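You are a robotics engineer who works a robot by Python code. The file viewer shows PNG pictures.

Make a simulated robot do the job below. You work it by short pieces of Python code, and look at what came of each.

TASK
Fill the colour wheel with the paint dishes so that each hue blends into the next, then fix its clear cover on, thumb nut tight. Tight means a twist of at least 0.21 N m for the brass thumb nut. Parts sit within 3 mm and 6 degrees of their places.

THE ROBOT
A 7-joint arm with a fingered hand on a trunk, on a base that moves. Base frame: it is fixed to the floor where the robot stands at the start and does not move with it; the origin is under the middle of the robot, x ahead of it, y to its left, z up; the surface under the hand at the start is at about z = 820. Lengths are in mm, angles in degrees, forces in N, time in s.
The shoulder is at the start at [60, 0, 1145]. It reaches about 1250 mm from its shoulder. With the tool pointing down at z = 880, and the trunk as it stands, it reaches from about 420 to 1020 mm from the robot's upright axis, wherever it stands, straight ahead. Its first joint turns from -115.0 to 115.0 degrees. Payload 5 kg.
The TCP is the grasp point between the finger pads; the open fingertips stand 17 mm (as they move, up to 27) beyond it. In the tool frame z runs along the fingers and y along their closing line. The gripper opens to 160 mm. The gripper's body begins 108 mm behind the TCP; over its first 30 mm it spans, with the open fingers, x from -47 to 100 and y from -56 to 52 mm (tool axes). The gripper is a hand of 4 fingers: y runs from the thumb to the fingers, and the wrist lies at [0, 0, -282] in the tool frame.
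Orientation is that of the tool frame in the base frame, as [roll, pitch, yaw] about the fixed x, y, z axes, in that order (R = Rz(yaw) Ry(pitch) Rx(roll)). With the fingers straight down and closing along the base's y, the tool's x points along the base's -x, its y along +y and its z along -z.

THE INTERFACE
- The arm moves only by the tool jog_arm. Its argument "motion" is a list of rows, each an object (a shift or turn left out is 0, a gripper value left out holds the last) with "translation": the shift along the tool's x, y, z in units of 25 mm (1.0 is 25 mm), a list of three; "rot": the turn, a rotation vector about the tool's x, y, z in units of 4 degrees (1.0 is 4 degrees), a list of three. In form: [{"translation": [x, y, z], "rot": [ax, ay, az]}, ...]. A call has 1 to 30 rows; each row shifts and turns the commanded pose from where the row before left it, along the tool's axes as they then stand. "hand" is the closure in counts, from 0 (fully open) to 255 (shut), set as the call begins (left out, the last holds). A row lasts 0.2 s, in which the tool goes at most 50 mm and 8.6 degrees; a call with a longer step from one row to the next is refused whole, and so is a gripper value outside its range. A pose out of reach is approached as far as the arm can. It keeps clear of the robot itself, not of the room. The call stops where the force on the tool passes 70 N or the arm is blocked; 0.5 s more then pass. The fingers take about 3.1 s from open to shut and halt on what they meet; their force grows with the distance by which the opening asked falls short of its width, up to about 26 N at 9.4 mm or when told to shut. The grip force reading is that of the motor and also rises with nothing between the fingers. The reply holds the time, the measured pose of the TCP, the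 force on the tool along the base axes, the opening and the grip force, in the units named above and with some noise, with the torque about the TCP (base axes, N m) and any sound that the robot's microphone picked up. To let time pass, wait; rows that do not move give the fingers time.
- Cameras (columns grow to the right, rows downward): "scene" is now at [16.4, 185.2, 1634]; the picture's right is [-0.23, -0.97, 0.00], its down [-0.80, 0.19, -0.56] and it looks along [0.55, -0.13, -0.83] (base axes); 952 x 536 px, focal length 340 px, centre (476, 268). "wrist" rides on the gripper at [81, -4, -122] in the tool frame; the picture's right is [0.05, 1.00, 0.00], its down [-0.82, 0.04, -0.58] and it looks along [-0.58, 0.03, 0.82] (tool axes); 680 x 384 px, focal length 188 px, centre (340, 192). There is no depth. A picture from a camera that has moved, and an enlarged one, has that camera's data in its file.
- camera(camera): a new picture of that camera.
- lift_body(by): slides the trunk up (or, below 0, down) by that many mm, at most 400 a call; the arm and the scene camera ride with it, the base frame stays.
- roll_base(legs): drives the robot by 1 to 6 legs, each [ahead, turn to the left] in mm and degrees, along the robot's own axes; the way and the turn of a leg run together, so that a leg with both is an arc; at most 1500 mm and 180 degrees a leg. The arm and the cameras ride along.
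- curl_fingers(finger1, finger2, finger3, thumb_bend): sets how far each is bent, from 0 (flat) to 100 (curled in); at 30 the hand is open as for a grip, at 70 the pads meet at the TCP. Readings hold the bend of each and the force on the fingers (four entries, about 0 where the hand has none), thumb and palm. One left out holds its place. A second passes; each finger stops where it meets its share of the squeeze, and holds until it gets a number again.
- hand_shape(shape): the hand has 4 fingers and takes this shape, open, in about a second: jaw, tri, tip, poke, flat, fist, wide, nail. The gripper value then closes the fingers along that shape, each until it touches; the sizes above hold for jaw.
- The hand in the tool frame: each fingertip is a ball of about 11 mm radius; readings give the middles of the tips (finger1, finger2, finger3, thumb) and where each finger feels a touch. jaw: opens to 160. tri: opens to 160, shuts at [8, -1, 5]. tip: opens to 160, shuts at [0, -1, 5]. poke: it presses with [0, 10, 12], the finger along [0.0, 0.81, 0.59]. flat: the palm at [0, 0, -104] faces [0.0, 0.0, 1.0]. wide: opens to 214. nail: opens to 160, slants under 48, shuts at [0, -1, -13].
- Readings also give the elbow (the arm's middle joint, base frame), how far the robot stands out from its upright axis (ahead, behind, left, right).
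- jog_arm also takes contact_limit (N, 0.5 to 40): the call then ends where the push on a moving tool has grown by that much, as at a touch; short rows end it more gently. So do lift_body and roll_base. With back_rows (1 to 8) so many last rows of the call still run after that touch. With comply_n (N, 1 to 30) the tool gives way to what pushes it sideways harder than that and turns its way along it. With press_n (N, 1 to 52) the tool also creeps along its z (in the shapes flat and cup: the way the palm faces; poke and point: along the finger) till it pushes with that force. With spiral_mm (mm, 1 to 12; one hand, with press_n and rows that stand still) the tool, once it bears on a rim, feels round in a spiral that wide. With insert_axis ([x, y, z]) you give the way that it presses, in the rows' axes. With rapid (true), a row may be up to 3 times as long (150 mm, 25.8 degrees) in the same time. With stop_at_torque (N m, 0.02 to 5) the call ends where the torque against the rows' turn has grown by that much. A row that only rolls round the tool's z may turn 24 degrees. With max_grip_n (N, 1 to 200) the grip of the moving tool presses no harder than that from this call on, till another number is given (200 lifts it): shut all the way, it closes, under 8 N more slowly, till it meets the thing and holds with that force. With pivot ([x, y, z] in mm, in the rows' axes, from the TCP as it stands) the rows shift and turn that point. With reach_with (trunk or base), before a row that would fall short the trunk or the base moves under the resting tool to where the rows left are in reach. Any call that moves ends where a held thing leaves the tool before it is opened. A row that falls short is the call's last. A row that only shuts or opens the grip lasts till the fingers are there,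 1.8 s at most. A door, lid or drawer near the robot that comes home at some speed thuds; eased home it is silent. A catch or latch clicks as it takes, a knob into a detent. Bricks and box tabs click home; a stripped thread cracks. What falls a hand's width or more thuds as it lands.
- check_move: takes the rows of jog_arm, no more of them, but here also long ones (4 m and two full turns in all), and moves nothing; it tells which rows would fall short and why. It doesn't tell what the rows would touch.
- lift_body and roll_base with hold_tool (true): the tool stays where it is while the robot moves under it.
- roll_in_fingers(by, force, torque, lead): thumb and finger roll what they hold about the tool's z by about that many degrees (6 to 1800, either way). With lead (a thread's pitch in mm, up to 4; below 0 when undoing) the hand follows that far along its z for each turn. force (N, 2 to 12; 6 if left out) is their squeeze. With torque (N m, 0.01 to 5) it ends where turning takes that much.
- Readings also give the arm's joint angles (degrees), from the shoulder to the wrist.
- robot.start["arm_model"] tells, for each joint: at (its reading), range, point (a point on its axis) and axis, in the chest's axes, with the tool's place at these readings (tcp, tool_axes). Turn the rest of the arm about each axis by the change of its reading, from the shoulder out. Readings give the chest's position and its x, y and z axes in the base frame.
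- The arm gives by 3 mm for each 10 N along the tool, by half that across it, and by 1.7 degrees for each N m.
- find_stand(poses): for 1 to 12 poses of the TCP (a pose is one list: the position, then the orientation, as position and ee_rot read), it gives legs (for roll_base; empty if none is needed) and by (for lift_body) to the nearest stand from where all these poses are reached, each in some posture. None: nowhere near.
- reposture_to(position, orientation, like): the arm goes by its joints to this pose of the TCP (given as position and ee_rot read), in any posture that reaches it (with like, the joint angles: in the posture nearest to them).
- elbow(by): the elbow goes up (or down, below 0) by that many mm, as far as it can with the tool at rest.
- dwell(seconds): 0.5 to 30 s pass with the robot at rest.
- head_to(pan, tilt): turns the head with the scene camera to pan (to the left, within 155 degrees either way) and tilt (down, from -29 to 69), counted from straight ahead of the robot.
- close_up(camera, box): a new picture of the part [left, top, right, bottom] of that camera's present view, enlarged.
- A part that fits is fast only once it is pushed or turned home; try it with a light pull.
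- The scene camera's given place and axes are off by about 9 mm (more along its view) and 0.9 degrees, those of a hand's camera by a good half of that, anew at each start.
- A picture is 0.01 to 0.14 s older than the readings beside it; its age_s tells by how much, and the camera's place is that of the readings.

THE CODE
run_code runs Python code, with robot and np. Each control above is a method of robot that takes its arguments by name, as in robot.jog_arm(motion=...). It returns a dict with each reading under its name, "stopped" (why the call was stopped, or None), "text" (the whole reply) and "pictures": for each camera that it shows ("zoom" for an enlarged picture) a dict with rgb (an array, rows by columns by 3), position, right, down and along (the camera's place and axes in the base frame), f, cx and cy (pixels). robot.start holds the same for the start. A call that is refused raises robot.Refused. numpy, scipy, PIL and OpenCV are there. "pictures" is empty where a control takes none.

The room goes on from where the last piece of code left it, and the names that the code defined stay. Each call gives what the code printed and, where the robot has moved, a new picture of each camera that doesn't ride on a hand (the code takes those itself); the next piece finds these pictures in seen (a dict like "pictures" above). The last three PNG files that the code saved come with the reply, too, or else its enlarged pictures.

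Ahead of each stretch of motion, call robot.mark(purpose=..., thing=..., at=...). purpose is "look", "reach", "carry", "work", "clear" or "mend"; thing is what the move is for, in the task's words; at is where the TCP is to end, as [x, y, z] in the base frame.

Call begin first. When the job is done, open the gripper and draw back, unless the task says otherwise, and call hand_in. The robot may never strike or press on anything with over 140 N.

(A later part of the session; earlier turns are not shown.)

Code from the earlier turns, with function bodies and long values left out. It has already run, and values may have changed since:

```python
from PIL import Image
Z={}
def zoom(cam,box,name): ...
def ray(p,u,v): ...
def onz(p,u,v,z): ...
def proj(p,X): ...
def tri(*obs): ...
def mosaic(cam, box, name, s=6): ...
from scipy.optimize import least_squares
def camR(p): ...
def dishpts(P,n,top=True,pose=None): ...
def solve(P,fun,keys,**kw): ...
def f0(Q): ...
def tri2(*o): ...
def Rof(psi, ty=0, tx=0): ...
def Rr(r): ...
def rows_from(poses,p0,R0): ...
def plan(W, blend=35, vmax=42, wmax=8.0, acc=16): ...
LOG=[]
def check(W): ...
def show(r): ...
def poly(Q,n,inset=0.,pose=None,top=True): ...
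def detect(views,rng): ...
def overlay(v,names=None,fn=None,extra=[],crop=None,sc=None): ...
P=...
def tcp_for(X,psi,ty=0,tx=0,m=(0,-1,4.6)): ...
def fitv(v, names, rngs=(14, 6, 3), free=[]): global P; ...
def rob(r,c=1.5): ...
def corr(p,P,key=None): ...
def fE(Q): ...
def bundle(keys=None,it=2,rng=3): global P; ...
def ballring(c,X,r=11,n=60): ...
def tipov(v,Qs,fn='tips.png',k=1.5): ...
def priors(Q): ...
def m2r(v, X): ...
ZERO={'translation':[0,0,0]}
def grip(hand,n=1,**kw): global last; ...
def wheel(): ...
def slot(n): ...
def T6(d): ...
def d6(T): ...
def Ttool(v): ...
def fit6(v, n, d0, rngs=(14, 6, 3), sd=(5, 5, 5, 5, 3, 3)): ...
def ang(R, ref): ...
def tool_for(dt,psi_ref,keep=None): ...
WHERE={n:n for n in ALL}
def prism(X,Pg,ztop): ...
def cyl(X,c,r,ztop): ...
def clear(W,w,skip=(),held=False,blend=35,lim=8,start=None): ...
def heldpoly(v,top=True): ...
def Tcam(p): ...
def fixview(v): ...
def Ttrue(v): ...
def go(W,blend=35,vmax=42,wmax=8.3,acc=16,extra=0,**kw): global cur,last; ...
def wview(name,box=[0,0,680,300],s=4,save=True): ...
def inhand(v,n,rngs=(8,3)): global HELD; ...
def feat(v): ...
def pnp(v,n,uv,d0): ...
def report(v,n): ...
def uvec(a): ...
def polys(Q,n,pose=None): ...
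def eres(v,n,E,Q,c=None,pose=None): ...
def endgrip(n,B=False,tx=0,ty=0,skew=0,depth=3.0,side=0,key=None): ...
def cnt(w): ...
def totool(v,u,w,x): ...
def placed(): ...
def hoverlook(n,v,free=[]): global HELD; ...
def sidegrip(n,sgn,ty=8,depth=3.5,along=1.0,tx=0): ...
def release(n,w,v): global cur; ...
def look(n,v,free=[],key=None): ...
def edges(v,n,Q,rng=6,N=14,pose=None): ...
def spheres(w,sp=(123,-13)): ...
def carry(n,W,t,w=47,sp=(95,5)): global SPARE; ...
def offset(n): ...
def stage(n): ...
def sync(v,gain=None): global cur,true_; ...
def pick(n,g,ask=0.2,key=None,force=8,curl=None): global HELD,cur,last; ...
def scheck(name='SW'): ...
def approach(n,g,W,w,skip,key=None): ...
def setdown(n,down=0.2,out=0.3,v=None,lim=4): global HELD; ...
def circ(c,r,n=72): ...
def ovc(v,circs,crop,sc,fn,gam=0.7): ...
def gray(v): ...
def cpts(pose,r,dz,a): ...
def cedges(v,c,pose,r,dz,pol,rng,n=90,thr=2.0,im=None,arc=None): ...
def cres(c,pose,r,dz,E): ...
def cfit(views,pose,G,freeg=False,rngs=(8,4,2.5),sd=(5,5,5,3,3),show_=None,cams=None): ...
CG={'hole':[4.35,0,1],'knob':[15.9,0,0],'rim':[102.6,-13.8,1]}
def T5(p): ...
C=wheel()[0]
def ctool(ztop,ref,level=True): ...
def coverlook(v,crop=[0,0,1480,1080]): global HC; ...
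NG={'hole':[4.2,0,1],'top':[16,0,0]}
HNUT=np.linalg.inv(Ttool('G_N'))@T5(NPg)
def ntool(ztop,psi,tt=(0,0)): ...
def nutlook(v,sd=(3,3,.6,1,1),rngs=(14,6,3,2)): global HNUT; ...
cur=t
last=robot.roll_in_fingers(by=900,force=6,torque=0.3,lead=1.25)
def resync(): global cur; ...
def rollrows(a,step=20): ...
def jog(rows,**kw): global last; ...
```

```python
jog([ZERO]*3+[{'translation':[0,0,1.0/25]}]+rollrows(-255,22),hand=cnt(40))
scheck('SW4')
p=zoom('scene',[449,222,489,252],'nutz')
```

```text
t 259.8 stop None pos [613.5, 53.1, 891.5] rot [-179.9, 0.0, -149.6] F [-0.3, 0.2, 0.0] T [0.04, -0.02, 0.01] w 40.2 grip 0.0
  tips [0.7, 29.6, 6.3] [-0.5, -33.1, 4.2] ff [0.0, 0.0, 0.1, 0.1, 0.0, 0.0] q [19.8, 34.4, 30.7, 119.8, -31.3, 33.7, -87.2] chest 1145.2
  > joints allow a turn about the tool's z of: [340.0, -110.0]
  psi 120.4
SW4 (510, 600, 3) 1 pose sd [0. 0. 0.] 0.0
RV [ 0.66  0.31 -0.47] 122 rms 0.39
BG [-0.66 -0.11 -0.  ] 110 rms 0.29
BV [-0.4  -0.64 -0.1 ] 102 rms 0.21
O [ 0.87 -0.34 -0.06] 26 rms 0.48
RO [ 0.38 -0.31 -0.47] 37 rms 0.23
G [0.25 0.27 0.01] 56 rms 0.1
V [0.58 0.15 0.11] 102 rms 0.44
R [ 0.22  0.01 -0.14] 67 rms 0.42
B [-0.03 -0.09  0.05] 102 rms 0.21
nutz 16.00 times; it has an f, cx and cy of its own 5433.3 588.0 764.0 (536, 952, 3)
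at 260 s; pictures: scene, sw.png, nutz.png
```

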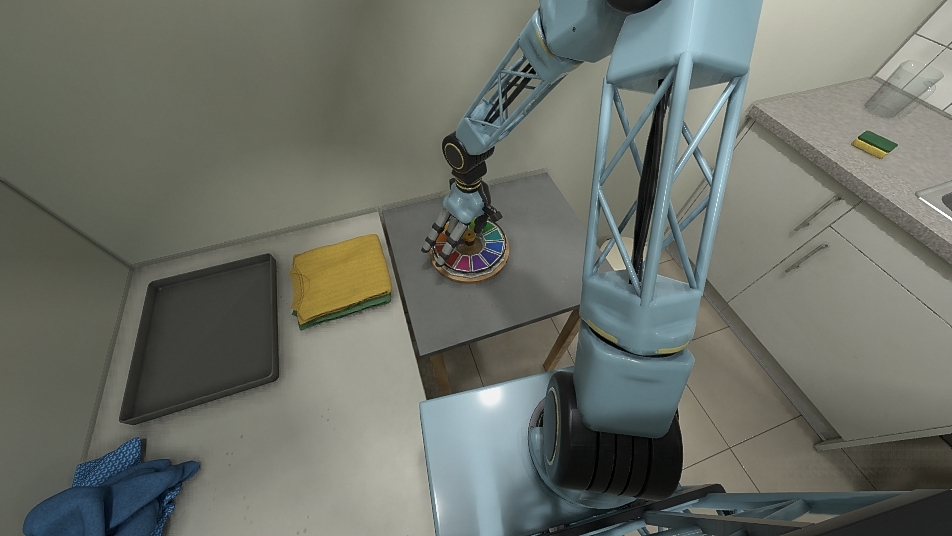

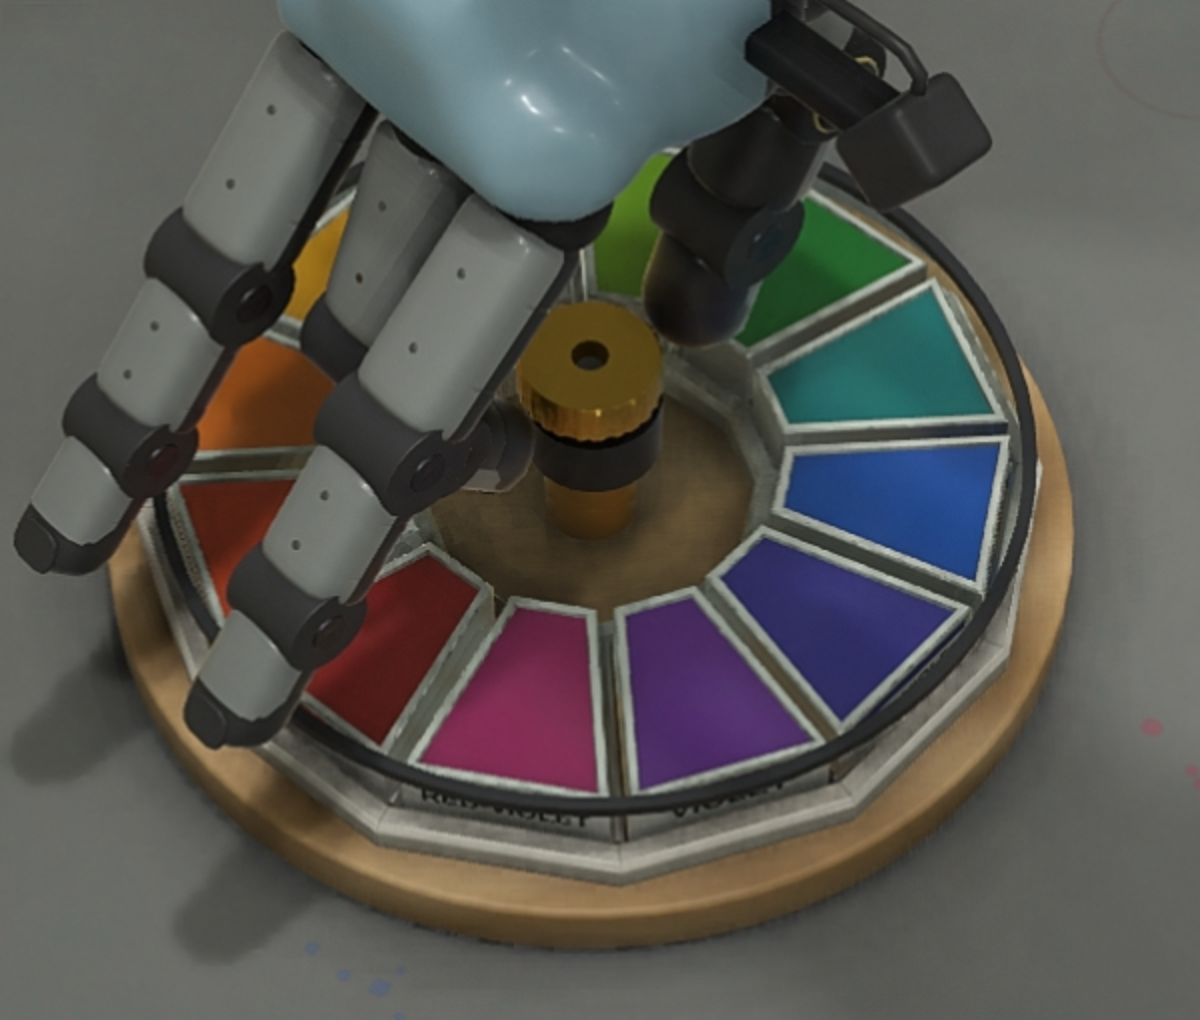

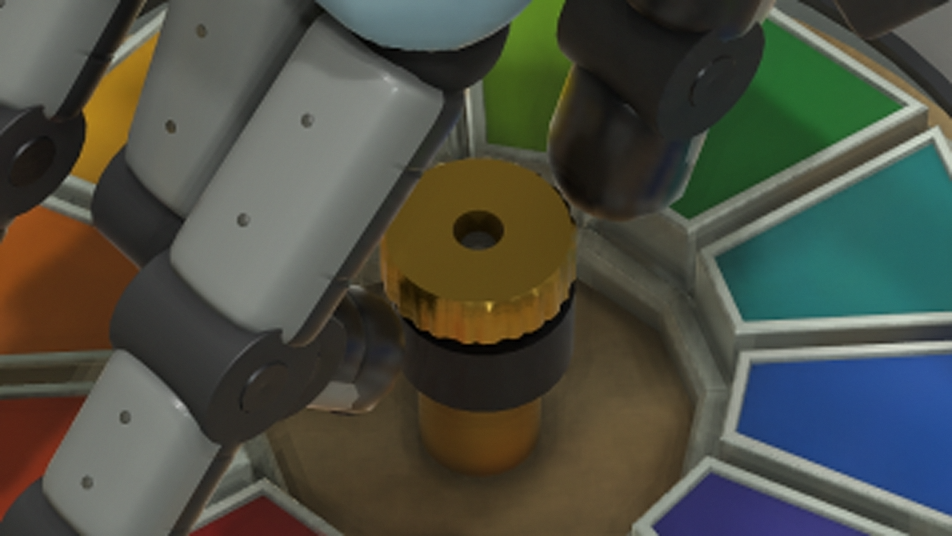

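```python
jog([ZERO]*4,hand=255,max_grip_n=10)
jog(rollrows(250,9.5),stop_at_torque=0.1)
```

```text
t 261.5 stop None pos [613.4, 53.1, 891.1] rot [-180.0, 0.0, -150.1] F [0.0, -0.3, 0.1] T [0.0, -0.01, -0.02] w 27.0 grip 10.1
  tips [0.0, 23.1, 6.1] [-0.8, -24.8, 3.9] ff [0.0, 9.2, 0.0, 0.0, 9.2, 0.0] q [19.7, 34.4, 30.6, 119.8, -31.2, 33.6, -86.9] chest 1145.2
  > mean force: [-0.03, 0.09, 0.26]
  > touch: [-, [0.9, 15.8, 5.6], -, [-0.8, -15.5, 4.0]]
  > joints allow a turn about the tool's z of: [340.0, -110.0]
  psi 119.9
t 262.7 stop stopped in row 4: the torque grew by the amount asked; the commanded pose is now the measured one pos [613.6, 53.0, 891.4] rot [179.8, 0.1, -166.4] F [-1.4, -1.2, -0.8] T [-0.01, -0.03, 0.08] w 26.3 grip 9.6
  tips [0.6, 23.9, 5.8] [-0.8, -24.8, 3.9] ff [0.0, 9.2, 0.0, 0.0, 10.3, 0.0] q [16.6, 33.5, 26.7, 119.7, -27.1, 32.7, -74.3] chest 1145.2
  > touch: [-, [-1.0, 16.2, 6.5], -, [0.8, -14.9, 3.9]]
  > joints allow a turn about the tool's z of: [330.0, -130.0]
  > stopped in row 4: the torque grew by the amount asked; the commanded pose is now the measured one
  psi 103.6
at 263 s; pictures: scene
```

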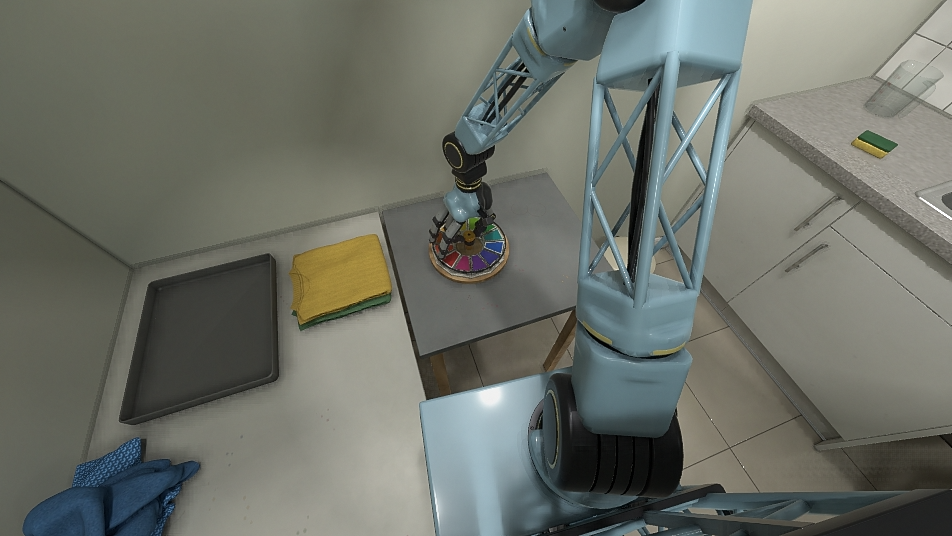

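```python
wview('T0_N',[290,140,400,220],s=6)
jog([ZERO]*3+[{'rot':[0,0,2/4]}]*10,hand=255,max_grip_n=22,stop_at_torque=0.21)
wview('T1_N',[290,140,400,220],s=6)
scheck('SW5')
```

```text
T0_N (480, 660, 3) 4 pose sd [0. 0. 0.] 0.0
took 4.3
t 264.3 stop stopped in row 6: the torque grew by the amount asked; the commanded pose is now the measured one pos [613.6, 52.9, 891.1] rot [179.7, -0.1, -169.6] F [-0.7, -1.1, -0.2] T [0.0, 0.04, 0.25] w 26.2 grip 22.0
  tips [0.1, 23.1, 6.4] [-0.8, -24.8, 3.9] ff [0.1, 21.3, 0.0, 0.0, 21.6, 0.1] q [16.3, 33.4, 26.1, 119.6, -26.0, 32.6, -72.2] chest 1145.2
  > touch: [-, [-0.6, 16.4, 6.0], -, [0.9, -14.8, 4.6]]
  > joints allow a turn about the tool's z of: [320.0, -130.0]
  > stopped in row 6: the torque grew by the amount asked; the commanded pose is now the measured one
  psi 100.4
T1_N (480, 660, 3) 4 pose sd [0. 0. 0.] 0.0
took 4.2
SW5 (510, 600, 3) 1 pose sd [0. 0. 0.] 0.0
RV [ 0.75  0.41 -0.36] 81 rms 0.56
BG [-0.56 -0.15 -0.15] 73 rms 0.41
BV [-0.27 -0.76 -0.  ] 82 rms 0.76
RO [ 0.37 -0.15  0.02] 39 rms 0.49
V [0.58 0.23 0.1 ] 71 rms 0.47
YG [ 0.23 -0.06  0.18] 42 rms 0.46
R [ 0.22  0.08 -0.11] 96 rms 0.18
Y [-0.12  0.06  0.23] 48 rms 0.47
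B [ 0.05 -0.11  0.  ] 102 rms 0.22
at 264 s; pictures: scene, T0_N.png, T1_N.png, sw.png
```

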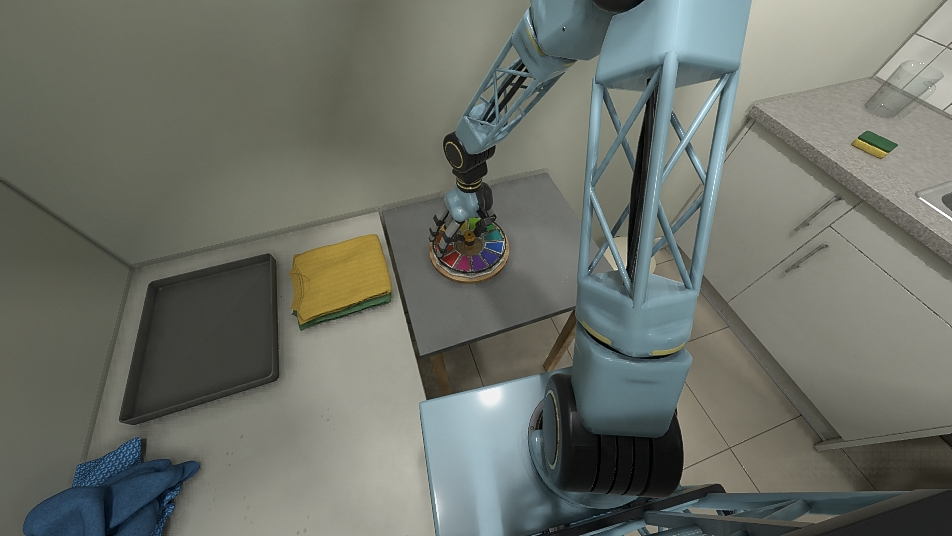

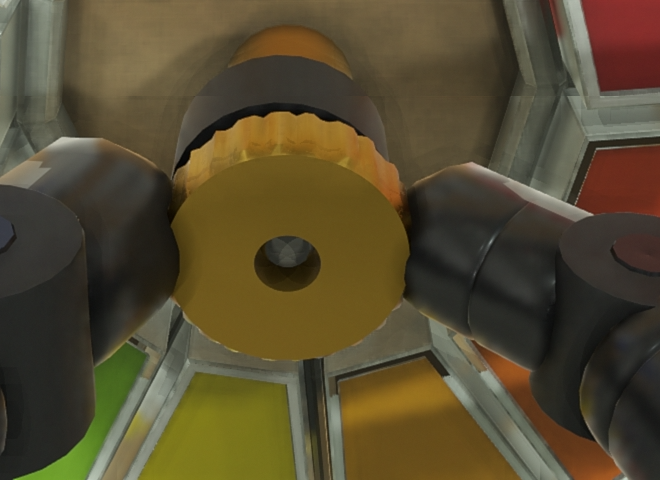

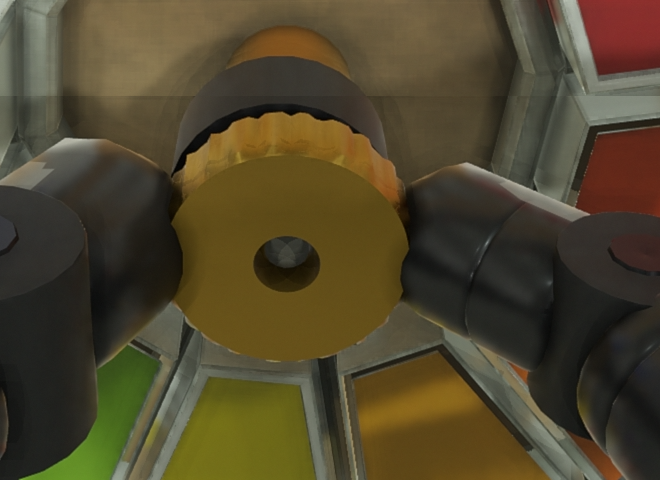

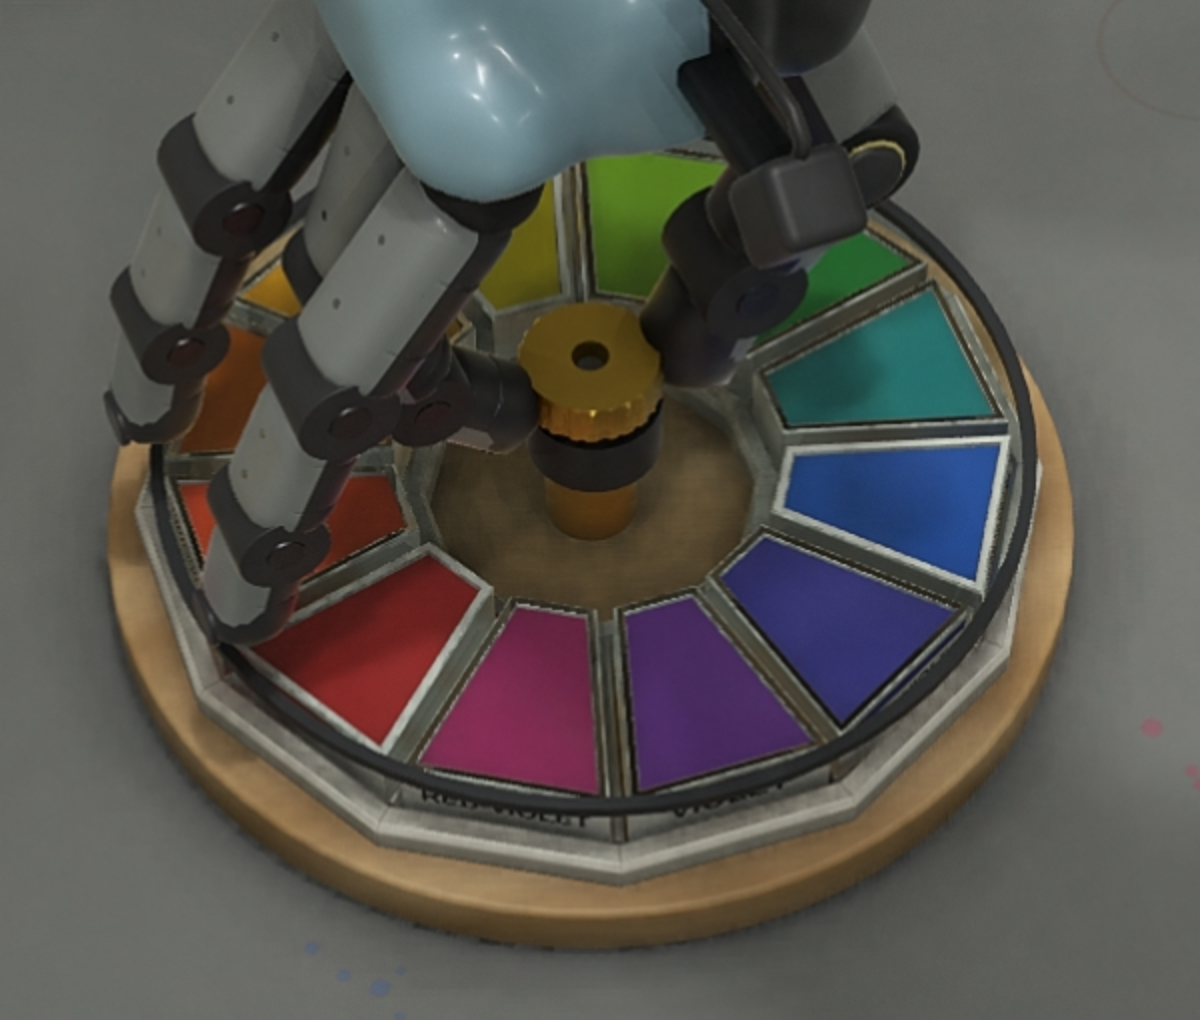

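```python
jog([{'rot':[0,0,0.6/4]}]*3+[ZERO]*2,stop_at_torque=0.11)
```

```text
t 266.2 stop None pos [613.6, 52.9, 891.3] rot [179.6, -0.2, -171.2] F [-0.5, 0.3, 0.4] T [0.03, -0.02, 0.3] w 26.2 grip 22.1
  tips [0.1, 23.1, 6.4] [-0.8, -24.8, 3.9] ff [0.1, 22.0, 0.0, 0.0, 22.3, 0.0] q [16.1, 33.4, 25.8, 119.6, -25.5, 32.6, -71.0] chest 1145.2
  > mean force: [-0.38, -0.33, -0.28]
  > touch: [-, [-1.1, 16.2, 6.6], -, [2.7, -16.0, 3.5]]
  > joints allow a turn about the tool's z of: [320.0, -140.0]
  psi 98.8
at 266 s; pictures: scene
```

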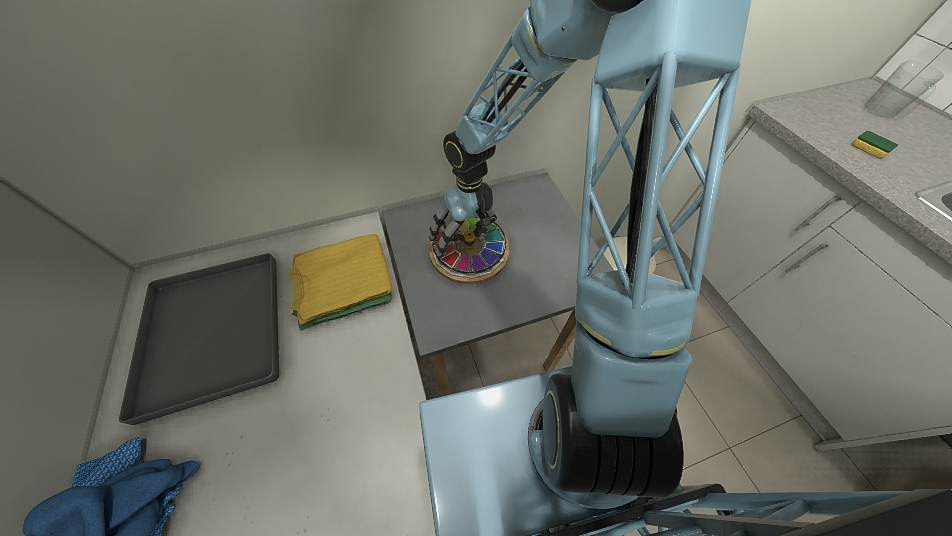

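```python
robot.mark(purpose='clear',thing='thumb nut',at=[585,230,1030])
jog([ZERO]*3,hand=cnt(50))
if max(last['finger forces'])<1:
    go([cur+[0,0,70,0,0,0],[585,230,1030,95,0,0]],blend=45,hand=0)
    scheck('SW6')
    wview('F',[40,0,380,200],s=4,save=False)
    fitv('F',list(WHERE.values()),(12,5,3))
    c=corr(Z['F'],P,'F')
    for n,k_ in WHERE.items():
        s_=slot(n); d=np.r_[P['d_'+k_][:2],s_[2],P['d_'+k_][2],0,0]
        E=edges('F',n,P,3,N=20,pose=d); c2=corr(Z['SW6'],P); E2=edges('SW6',n,P,3,N=20,pose=d)
        r_=least_squares(lambda x:np.r_[rob(eres('F',n,E,P,c,x)/.8),rob(eres('SW6',n,E2,P,c2,x)/.8),(x-d)/5],d)
        print(n,d6(np.linalg.inv(T6(s_))@T6(r_.x)),len(E),len(E2))
    cfit(['F','SW6'],[614.2,52.9,891.5,0,0],NG,rngs=(5,3,2))
    cfit(['F','SW6'],[614.2,52.9,876.7,0,0],{'rim':CG['rim']},rngs=(4,3,2))
    Image.fromarray(Z['F']['rgb']).save('F.png')
```

```text
t 268.1 stop None pos [613.7, 52.9, 891.4] rot [179.5, -0.2, -171.9] F [0.3, 0.9, 0.1] T [-0.01, -0.01, 0.01] w 49.9 grip 0.1
  tips [-0.1, 34.1, 5.8] [-0.1, -38.2, 4.6] ff [0.1, 0.0, 0.0, 0.1, 0.0, 0.0] q [15.9, 33.3, 25.6, 119.6, -25.4, 32.5, -70.5] chest 1145.2
  > mean force: [-0.17, -0.29, -0.34]
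  > joints allow a turn about the tool's z of: [320.0, -140.0]
  psi 98.1
rows 9 err [-0.3  0.5 -0.2] [ 0.02 -0.2  -0.1 ]
t 270.3 stop None pos [584.7, 230.5, 1029.8] rot [-180.0, 0.2, -175.1] F [-1.1, 0.6, -1.0] T [-0.02, 0.01, 0.02] w 160.0 grip 0.0
  tips [0.6, 91.9, 7.5] [-0.2, -91.6, 4.1] ff [0.0, 0.0, 0.1, 0.0, 0.1, 0.0] q [3.7, 23.0, 33.1, 114.0, -17.0, 47.5, -56.1] chest 1145.2
  > joints allow a turn about the tool's z of: [300.0, -160.0]
SW6 (510, 600, 3) 1 pose sd [0. 0. 0.] 0.0
RV [ 0.68 -0.   -0.35] 122 rms 0.34
BG [-0.91  0.06  0.02] 111 rms 0.23
BV [-0.65 -0.79 -0.06] 102 rms 0.14
YO [0.63 0.9  0.02] 111 rms 0.19
O [ 0.78 -0.35 -0.05] 111 rms 0.2
RO [ 0.7  -0.49 -0.1 ] 102 rms 0.15
G [ 0.17  0.29 -0.01] 111 rms 0.23
V [ 0.45 -0.11  0.13] 102 rms 0.38
YG [ 0.28  0.29 -0.  ] 91 rms 0.13
R [ 0.42 -0.24  0.02] 102 rms 0.15
Y [ 0.02  0.39 -0.  ] 111 rms 0.15
B [-0.32 -0.09  0.04] 102 rms 0.19
F (800, 1360, 3) 9 pose sd [0. 0. 0.] 0.0
took 9.9
F edges {'RV*': 72, 'BG*': 78, 'BV*': 78, 'YO*': 78, 'O*': 72, 'RO*': 72, 'G*': 64, 'V*': 86, 'YG*': 46, 'R': 86, 'Y': 46, 'B': 78} med 0.3 out 0.0 v [-0.04 -0.26 -0.14 -0.13 -0.06  0.03] [0.21 0.15 0.16 0.03 0.03 0.02]
RV [ 0.78  0.21  0.54 -0.43 -0.45  0.12] 102 122
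BG [-1.07 -0.35  0.82 -0.06  0.25 -0.55] 111 111
BV [-0.53 -0.65  0.31 -0.03 -0.03 -0.62] 111 102
YO [ 0.1   1.3   0.94 -0.05  0.39  0.26] 111 111
O [ 0.51 -0.03  0.63  0.11 -0.33  0.39] 102 111
RO [ 0.6  -0.07  0.71 -0.08 -0.09  0.37] 102 102
G [ 0.08  0.11  0.52  0.01  0.4  -0.27] 91 111
V [ 0.47  0.14  0.3   0.18 -0.5  -0.76] 122 102
YG [ 0.13  0.22  0.33  0.06  0.3  -0.08] 65 91
R [0.44 0.06 0.5  0.04 0.02 0.16] 122 102
Y [-0.72  0.6   1.05  0.04  0.41  0.56] 65 111
B [-0.23 -0.38  0.63 -0.05 -0.03 -0.36] 111 102
cfit [613.75  53.46 892.92   0.04  -2.19] sd [0.07 0.07 0.11 0.3  0.3 ] {'hole': [(40, 0.27), (40, 0.37)], 'top': [(88, 0.5), (84, 0.3)]}
cfit [613.58  52.47 876.73  -0.29  -0.48] sd [0.07 0.05 0.09 0.05 0.04] {'rim': [(97, 0.41), (115, 0.41)]}
at 270 s; pictures: scene, sw.png, F.png
```

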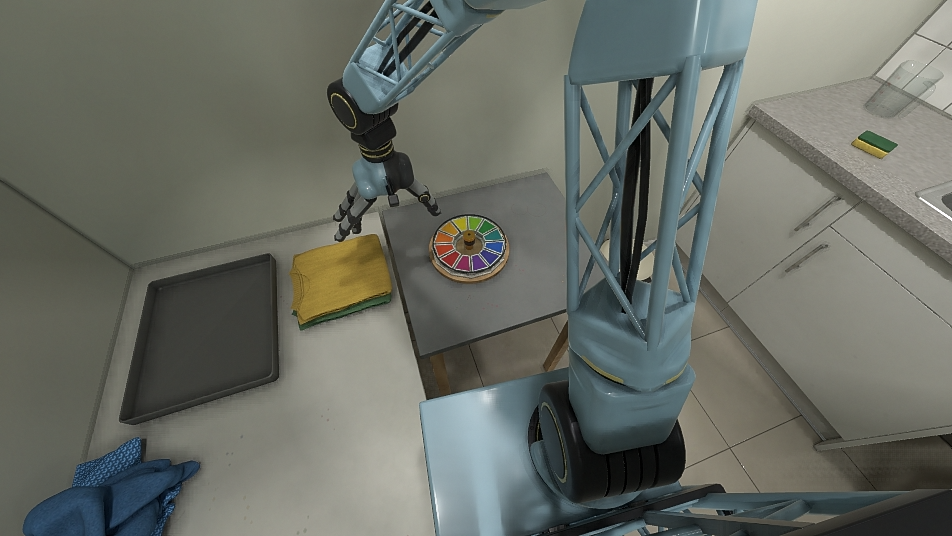

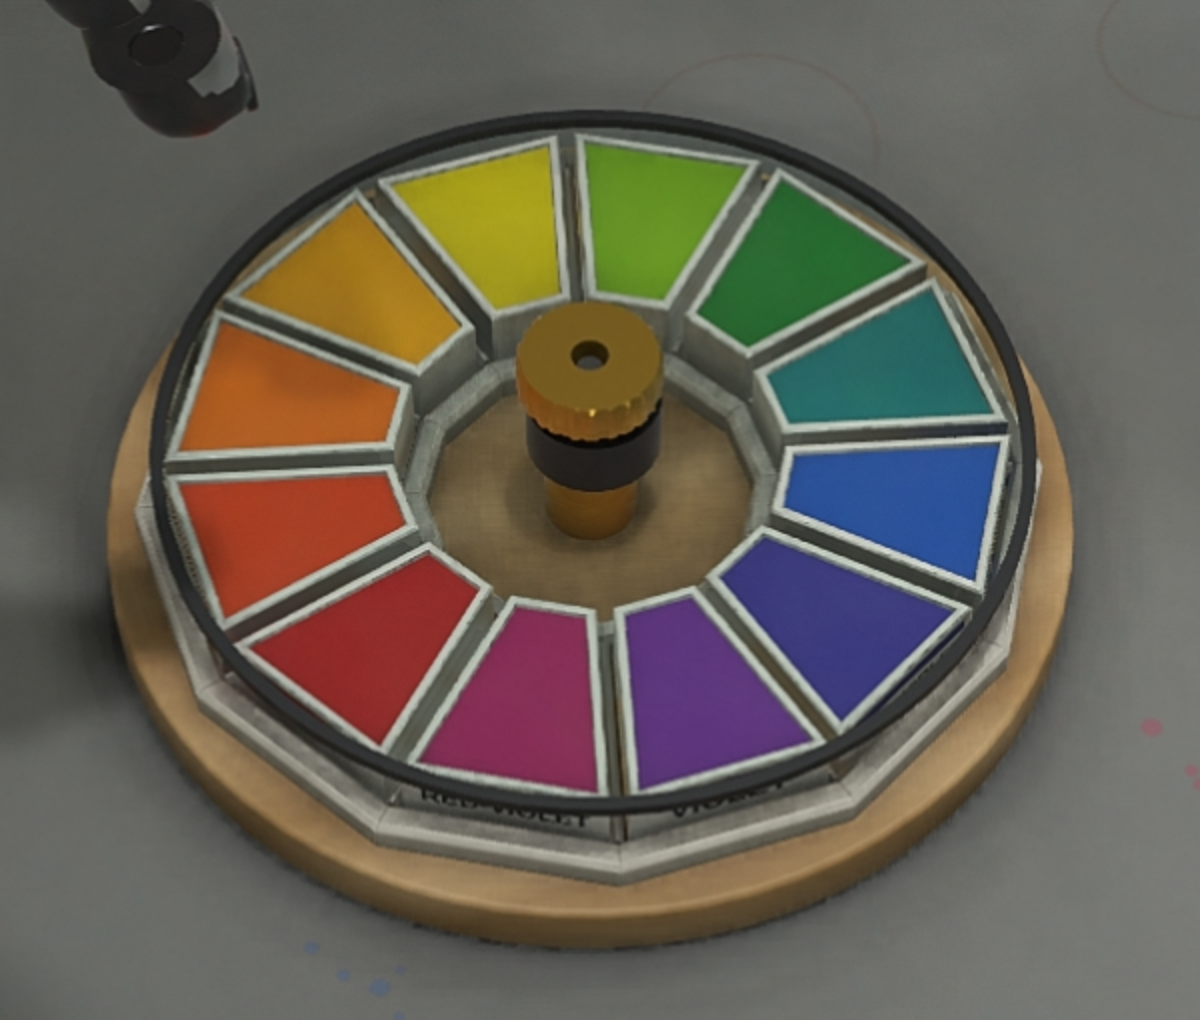

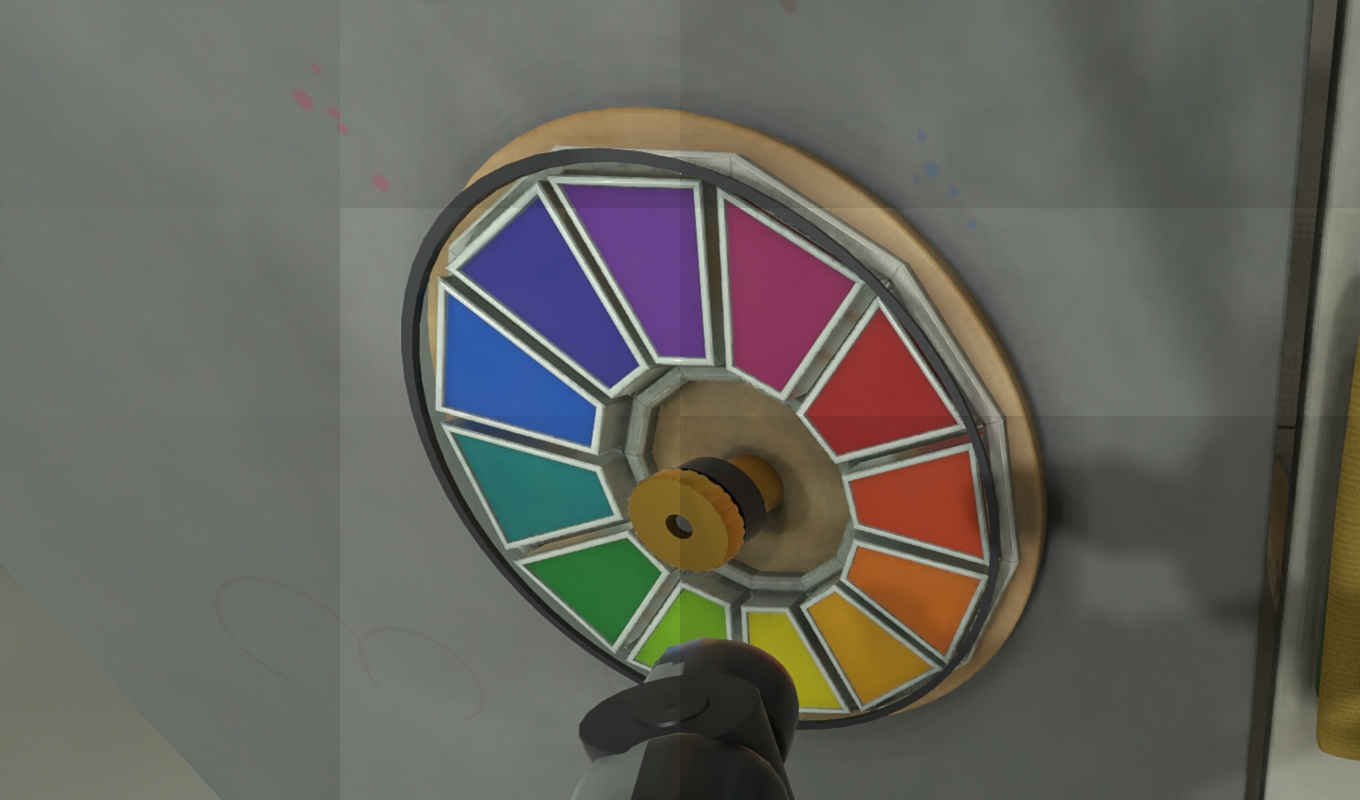

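Request:
hand_in()

```text
Handed in.
```

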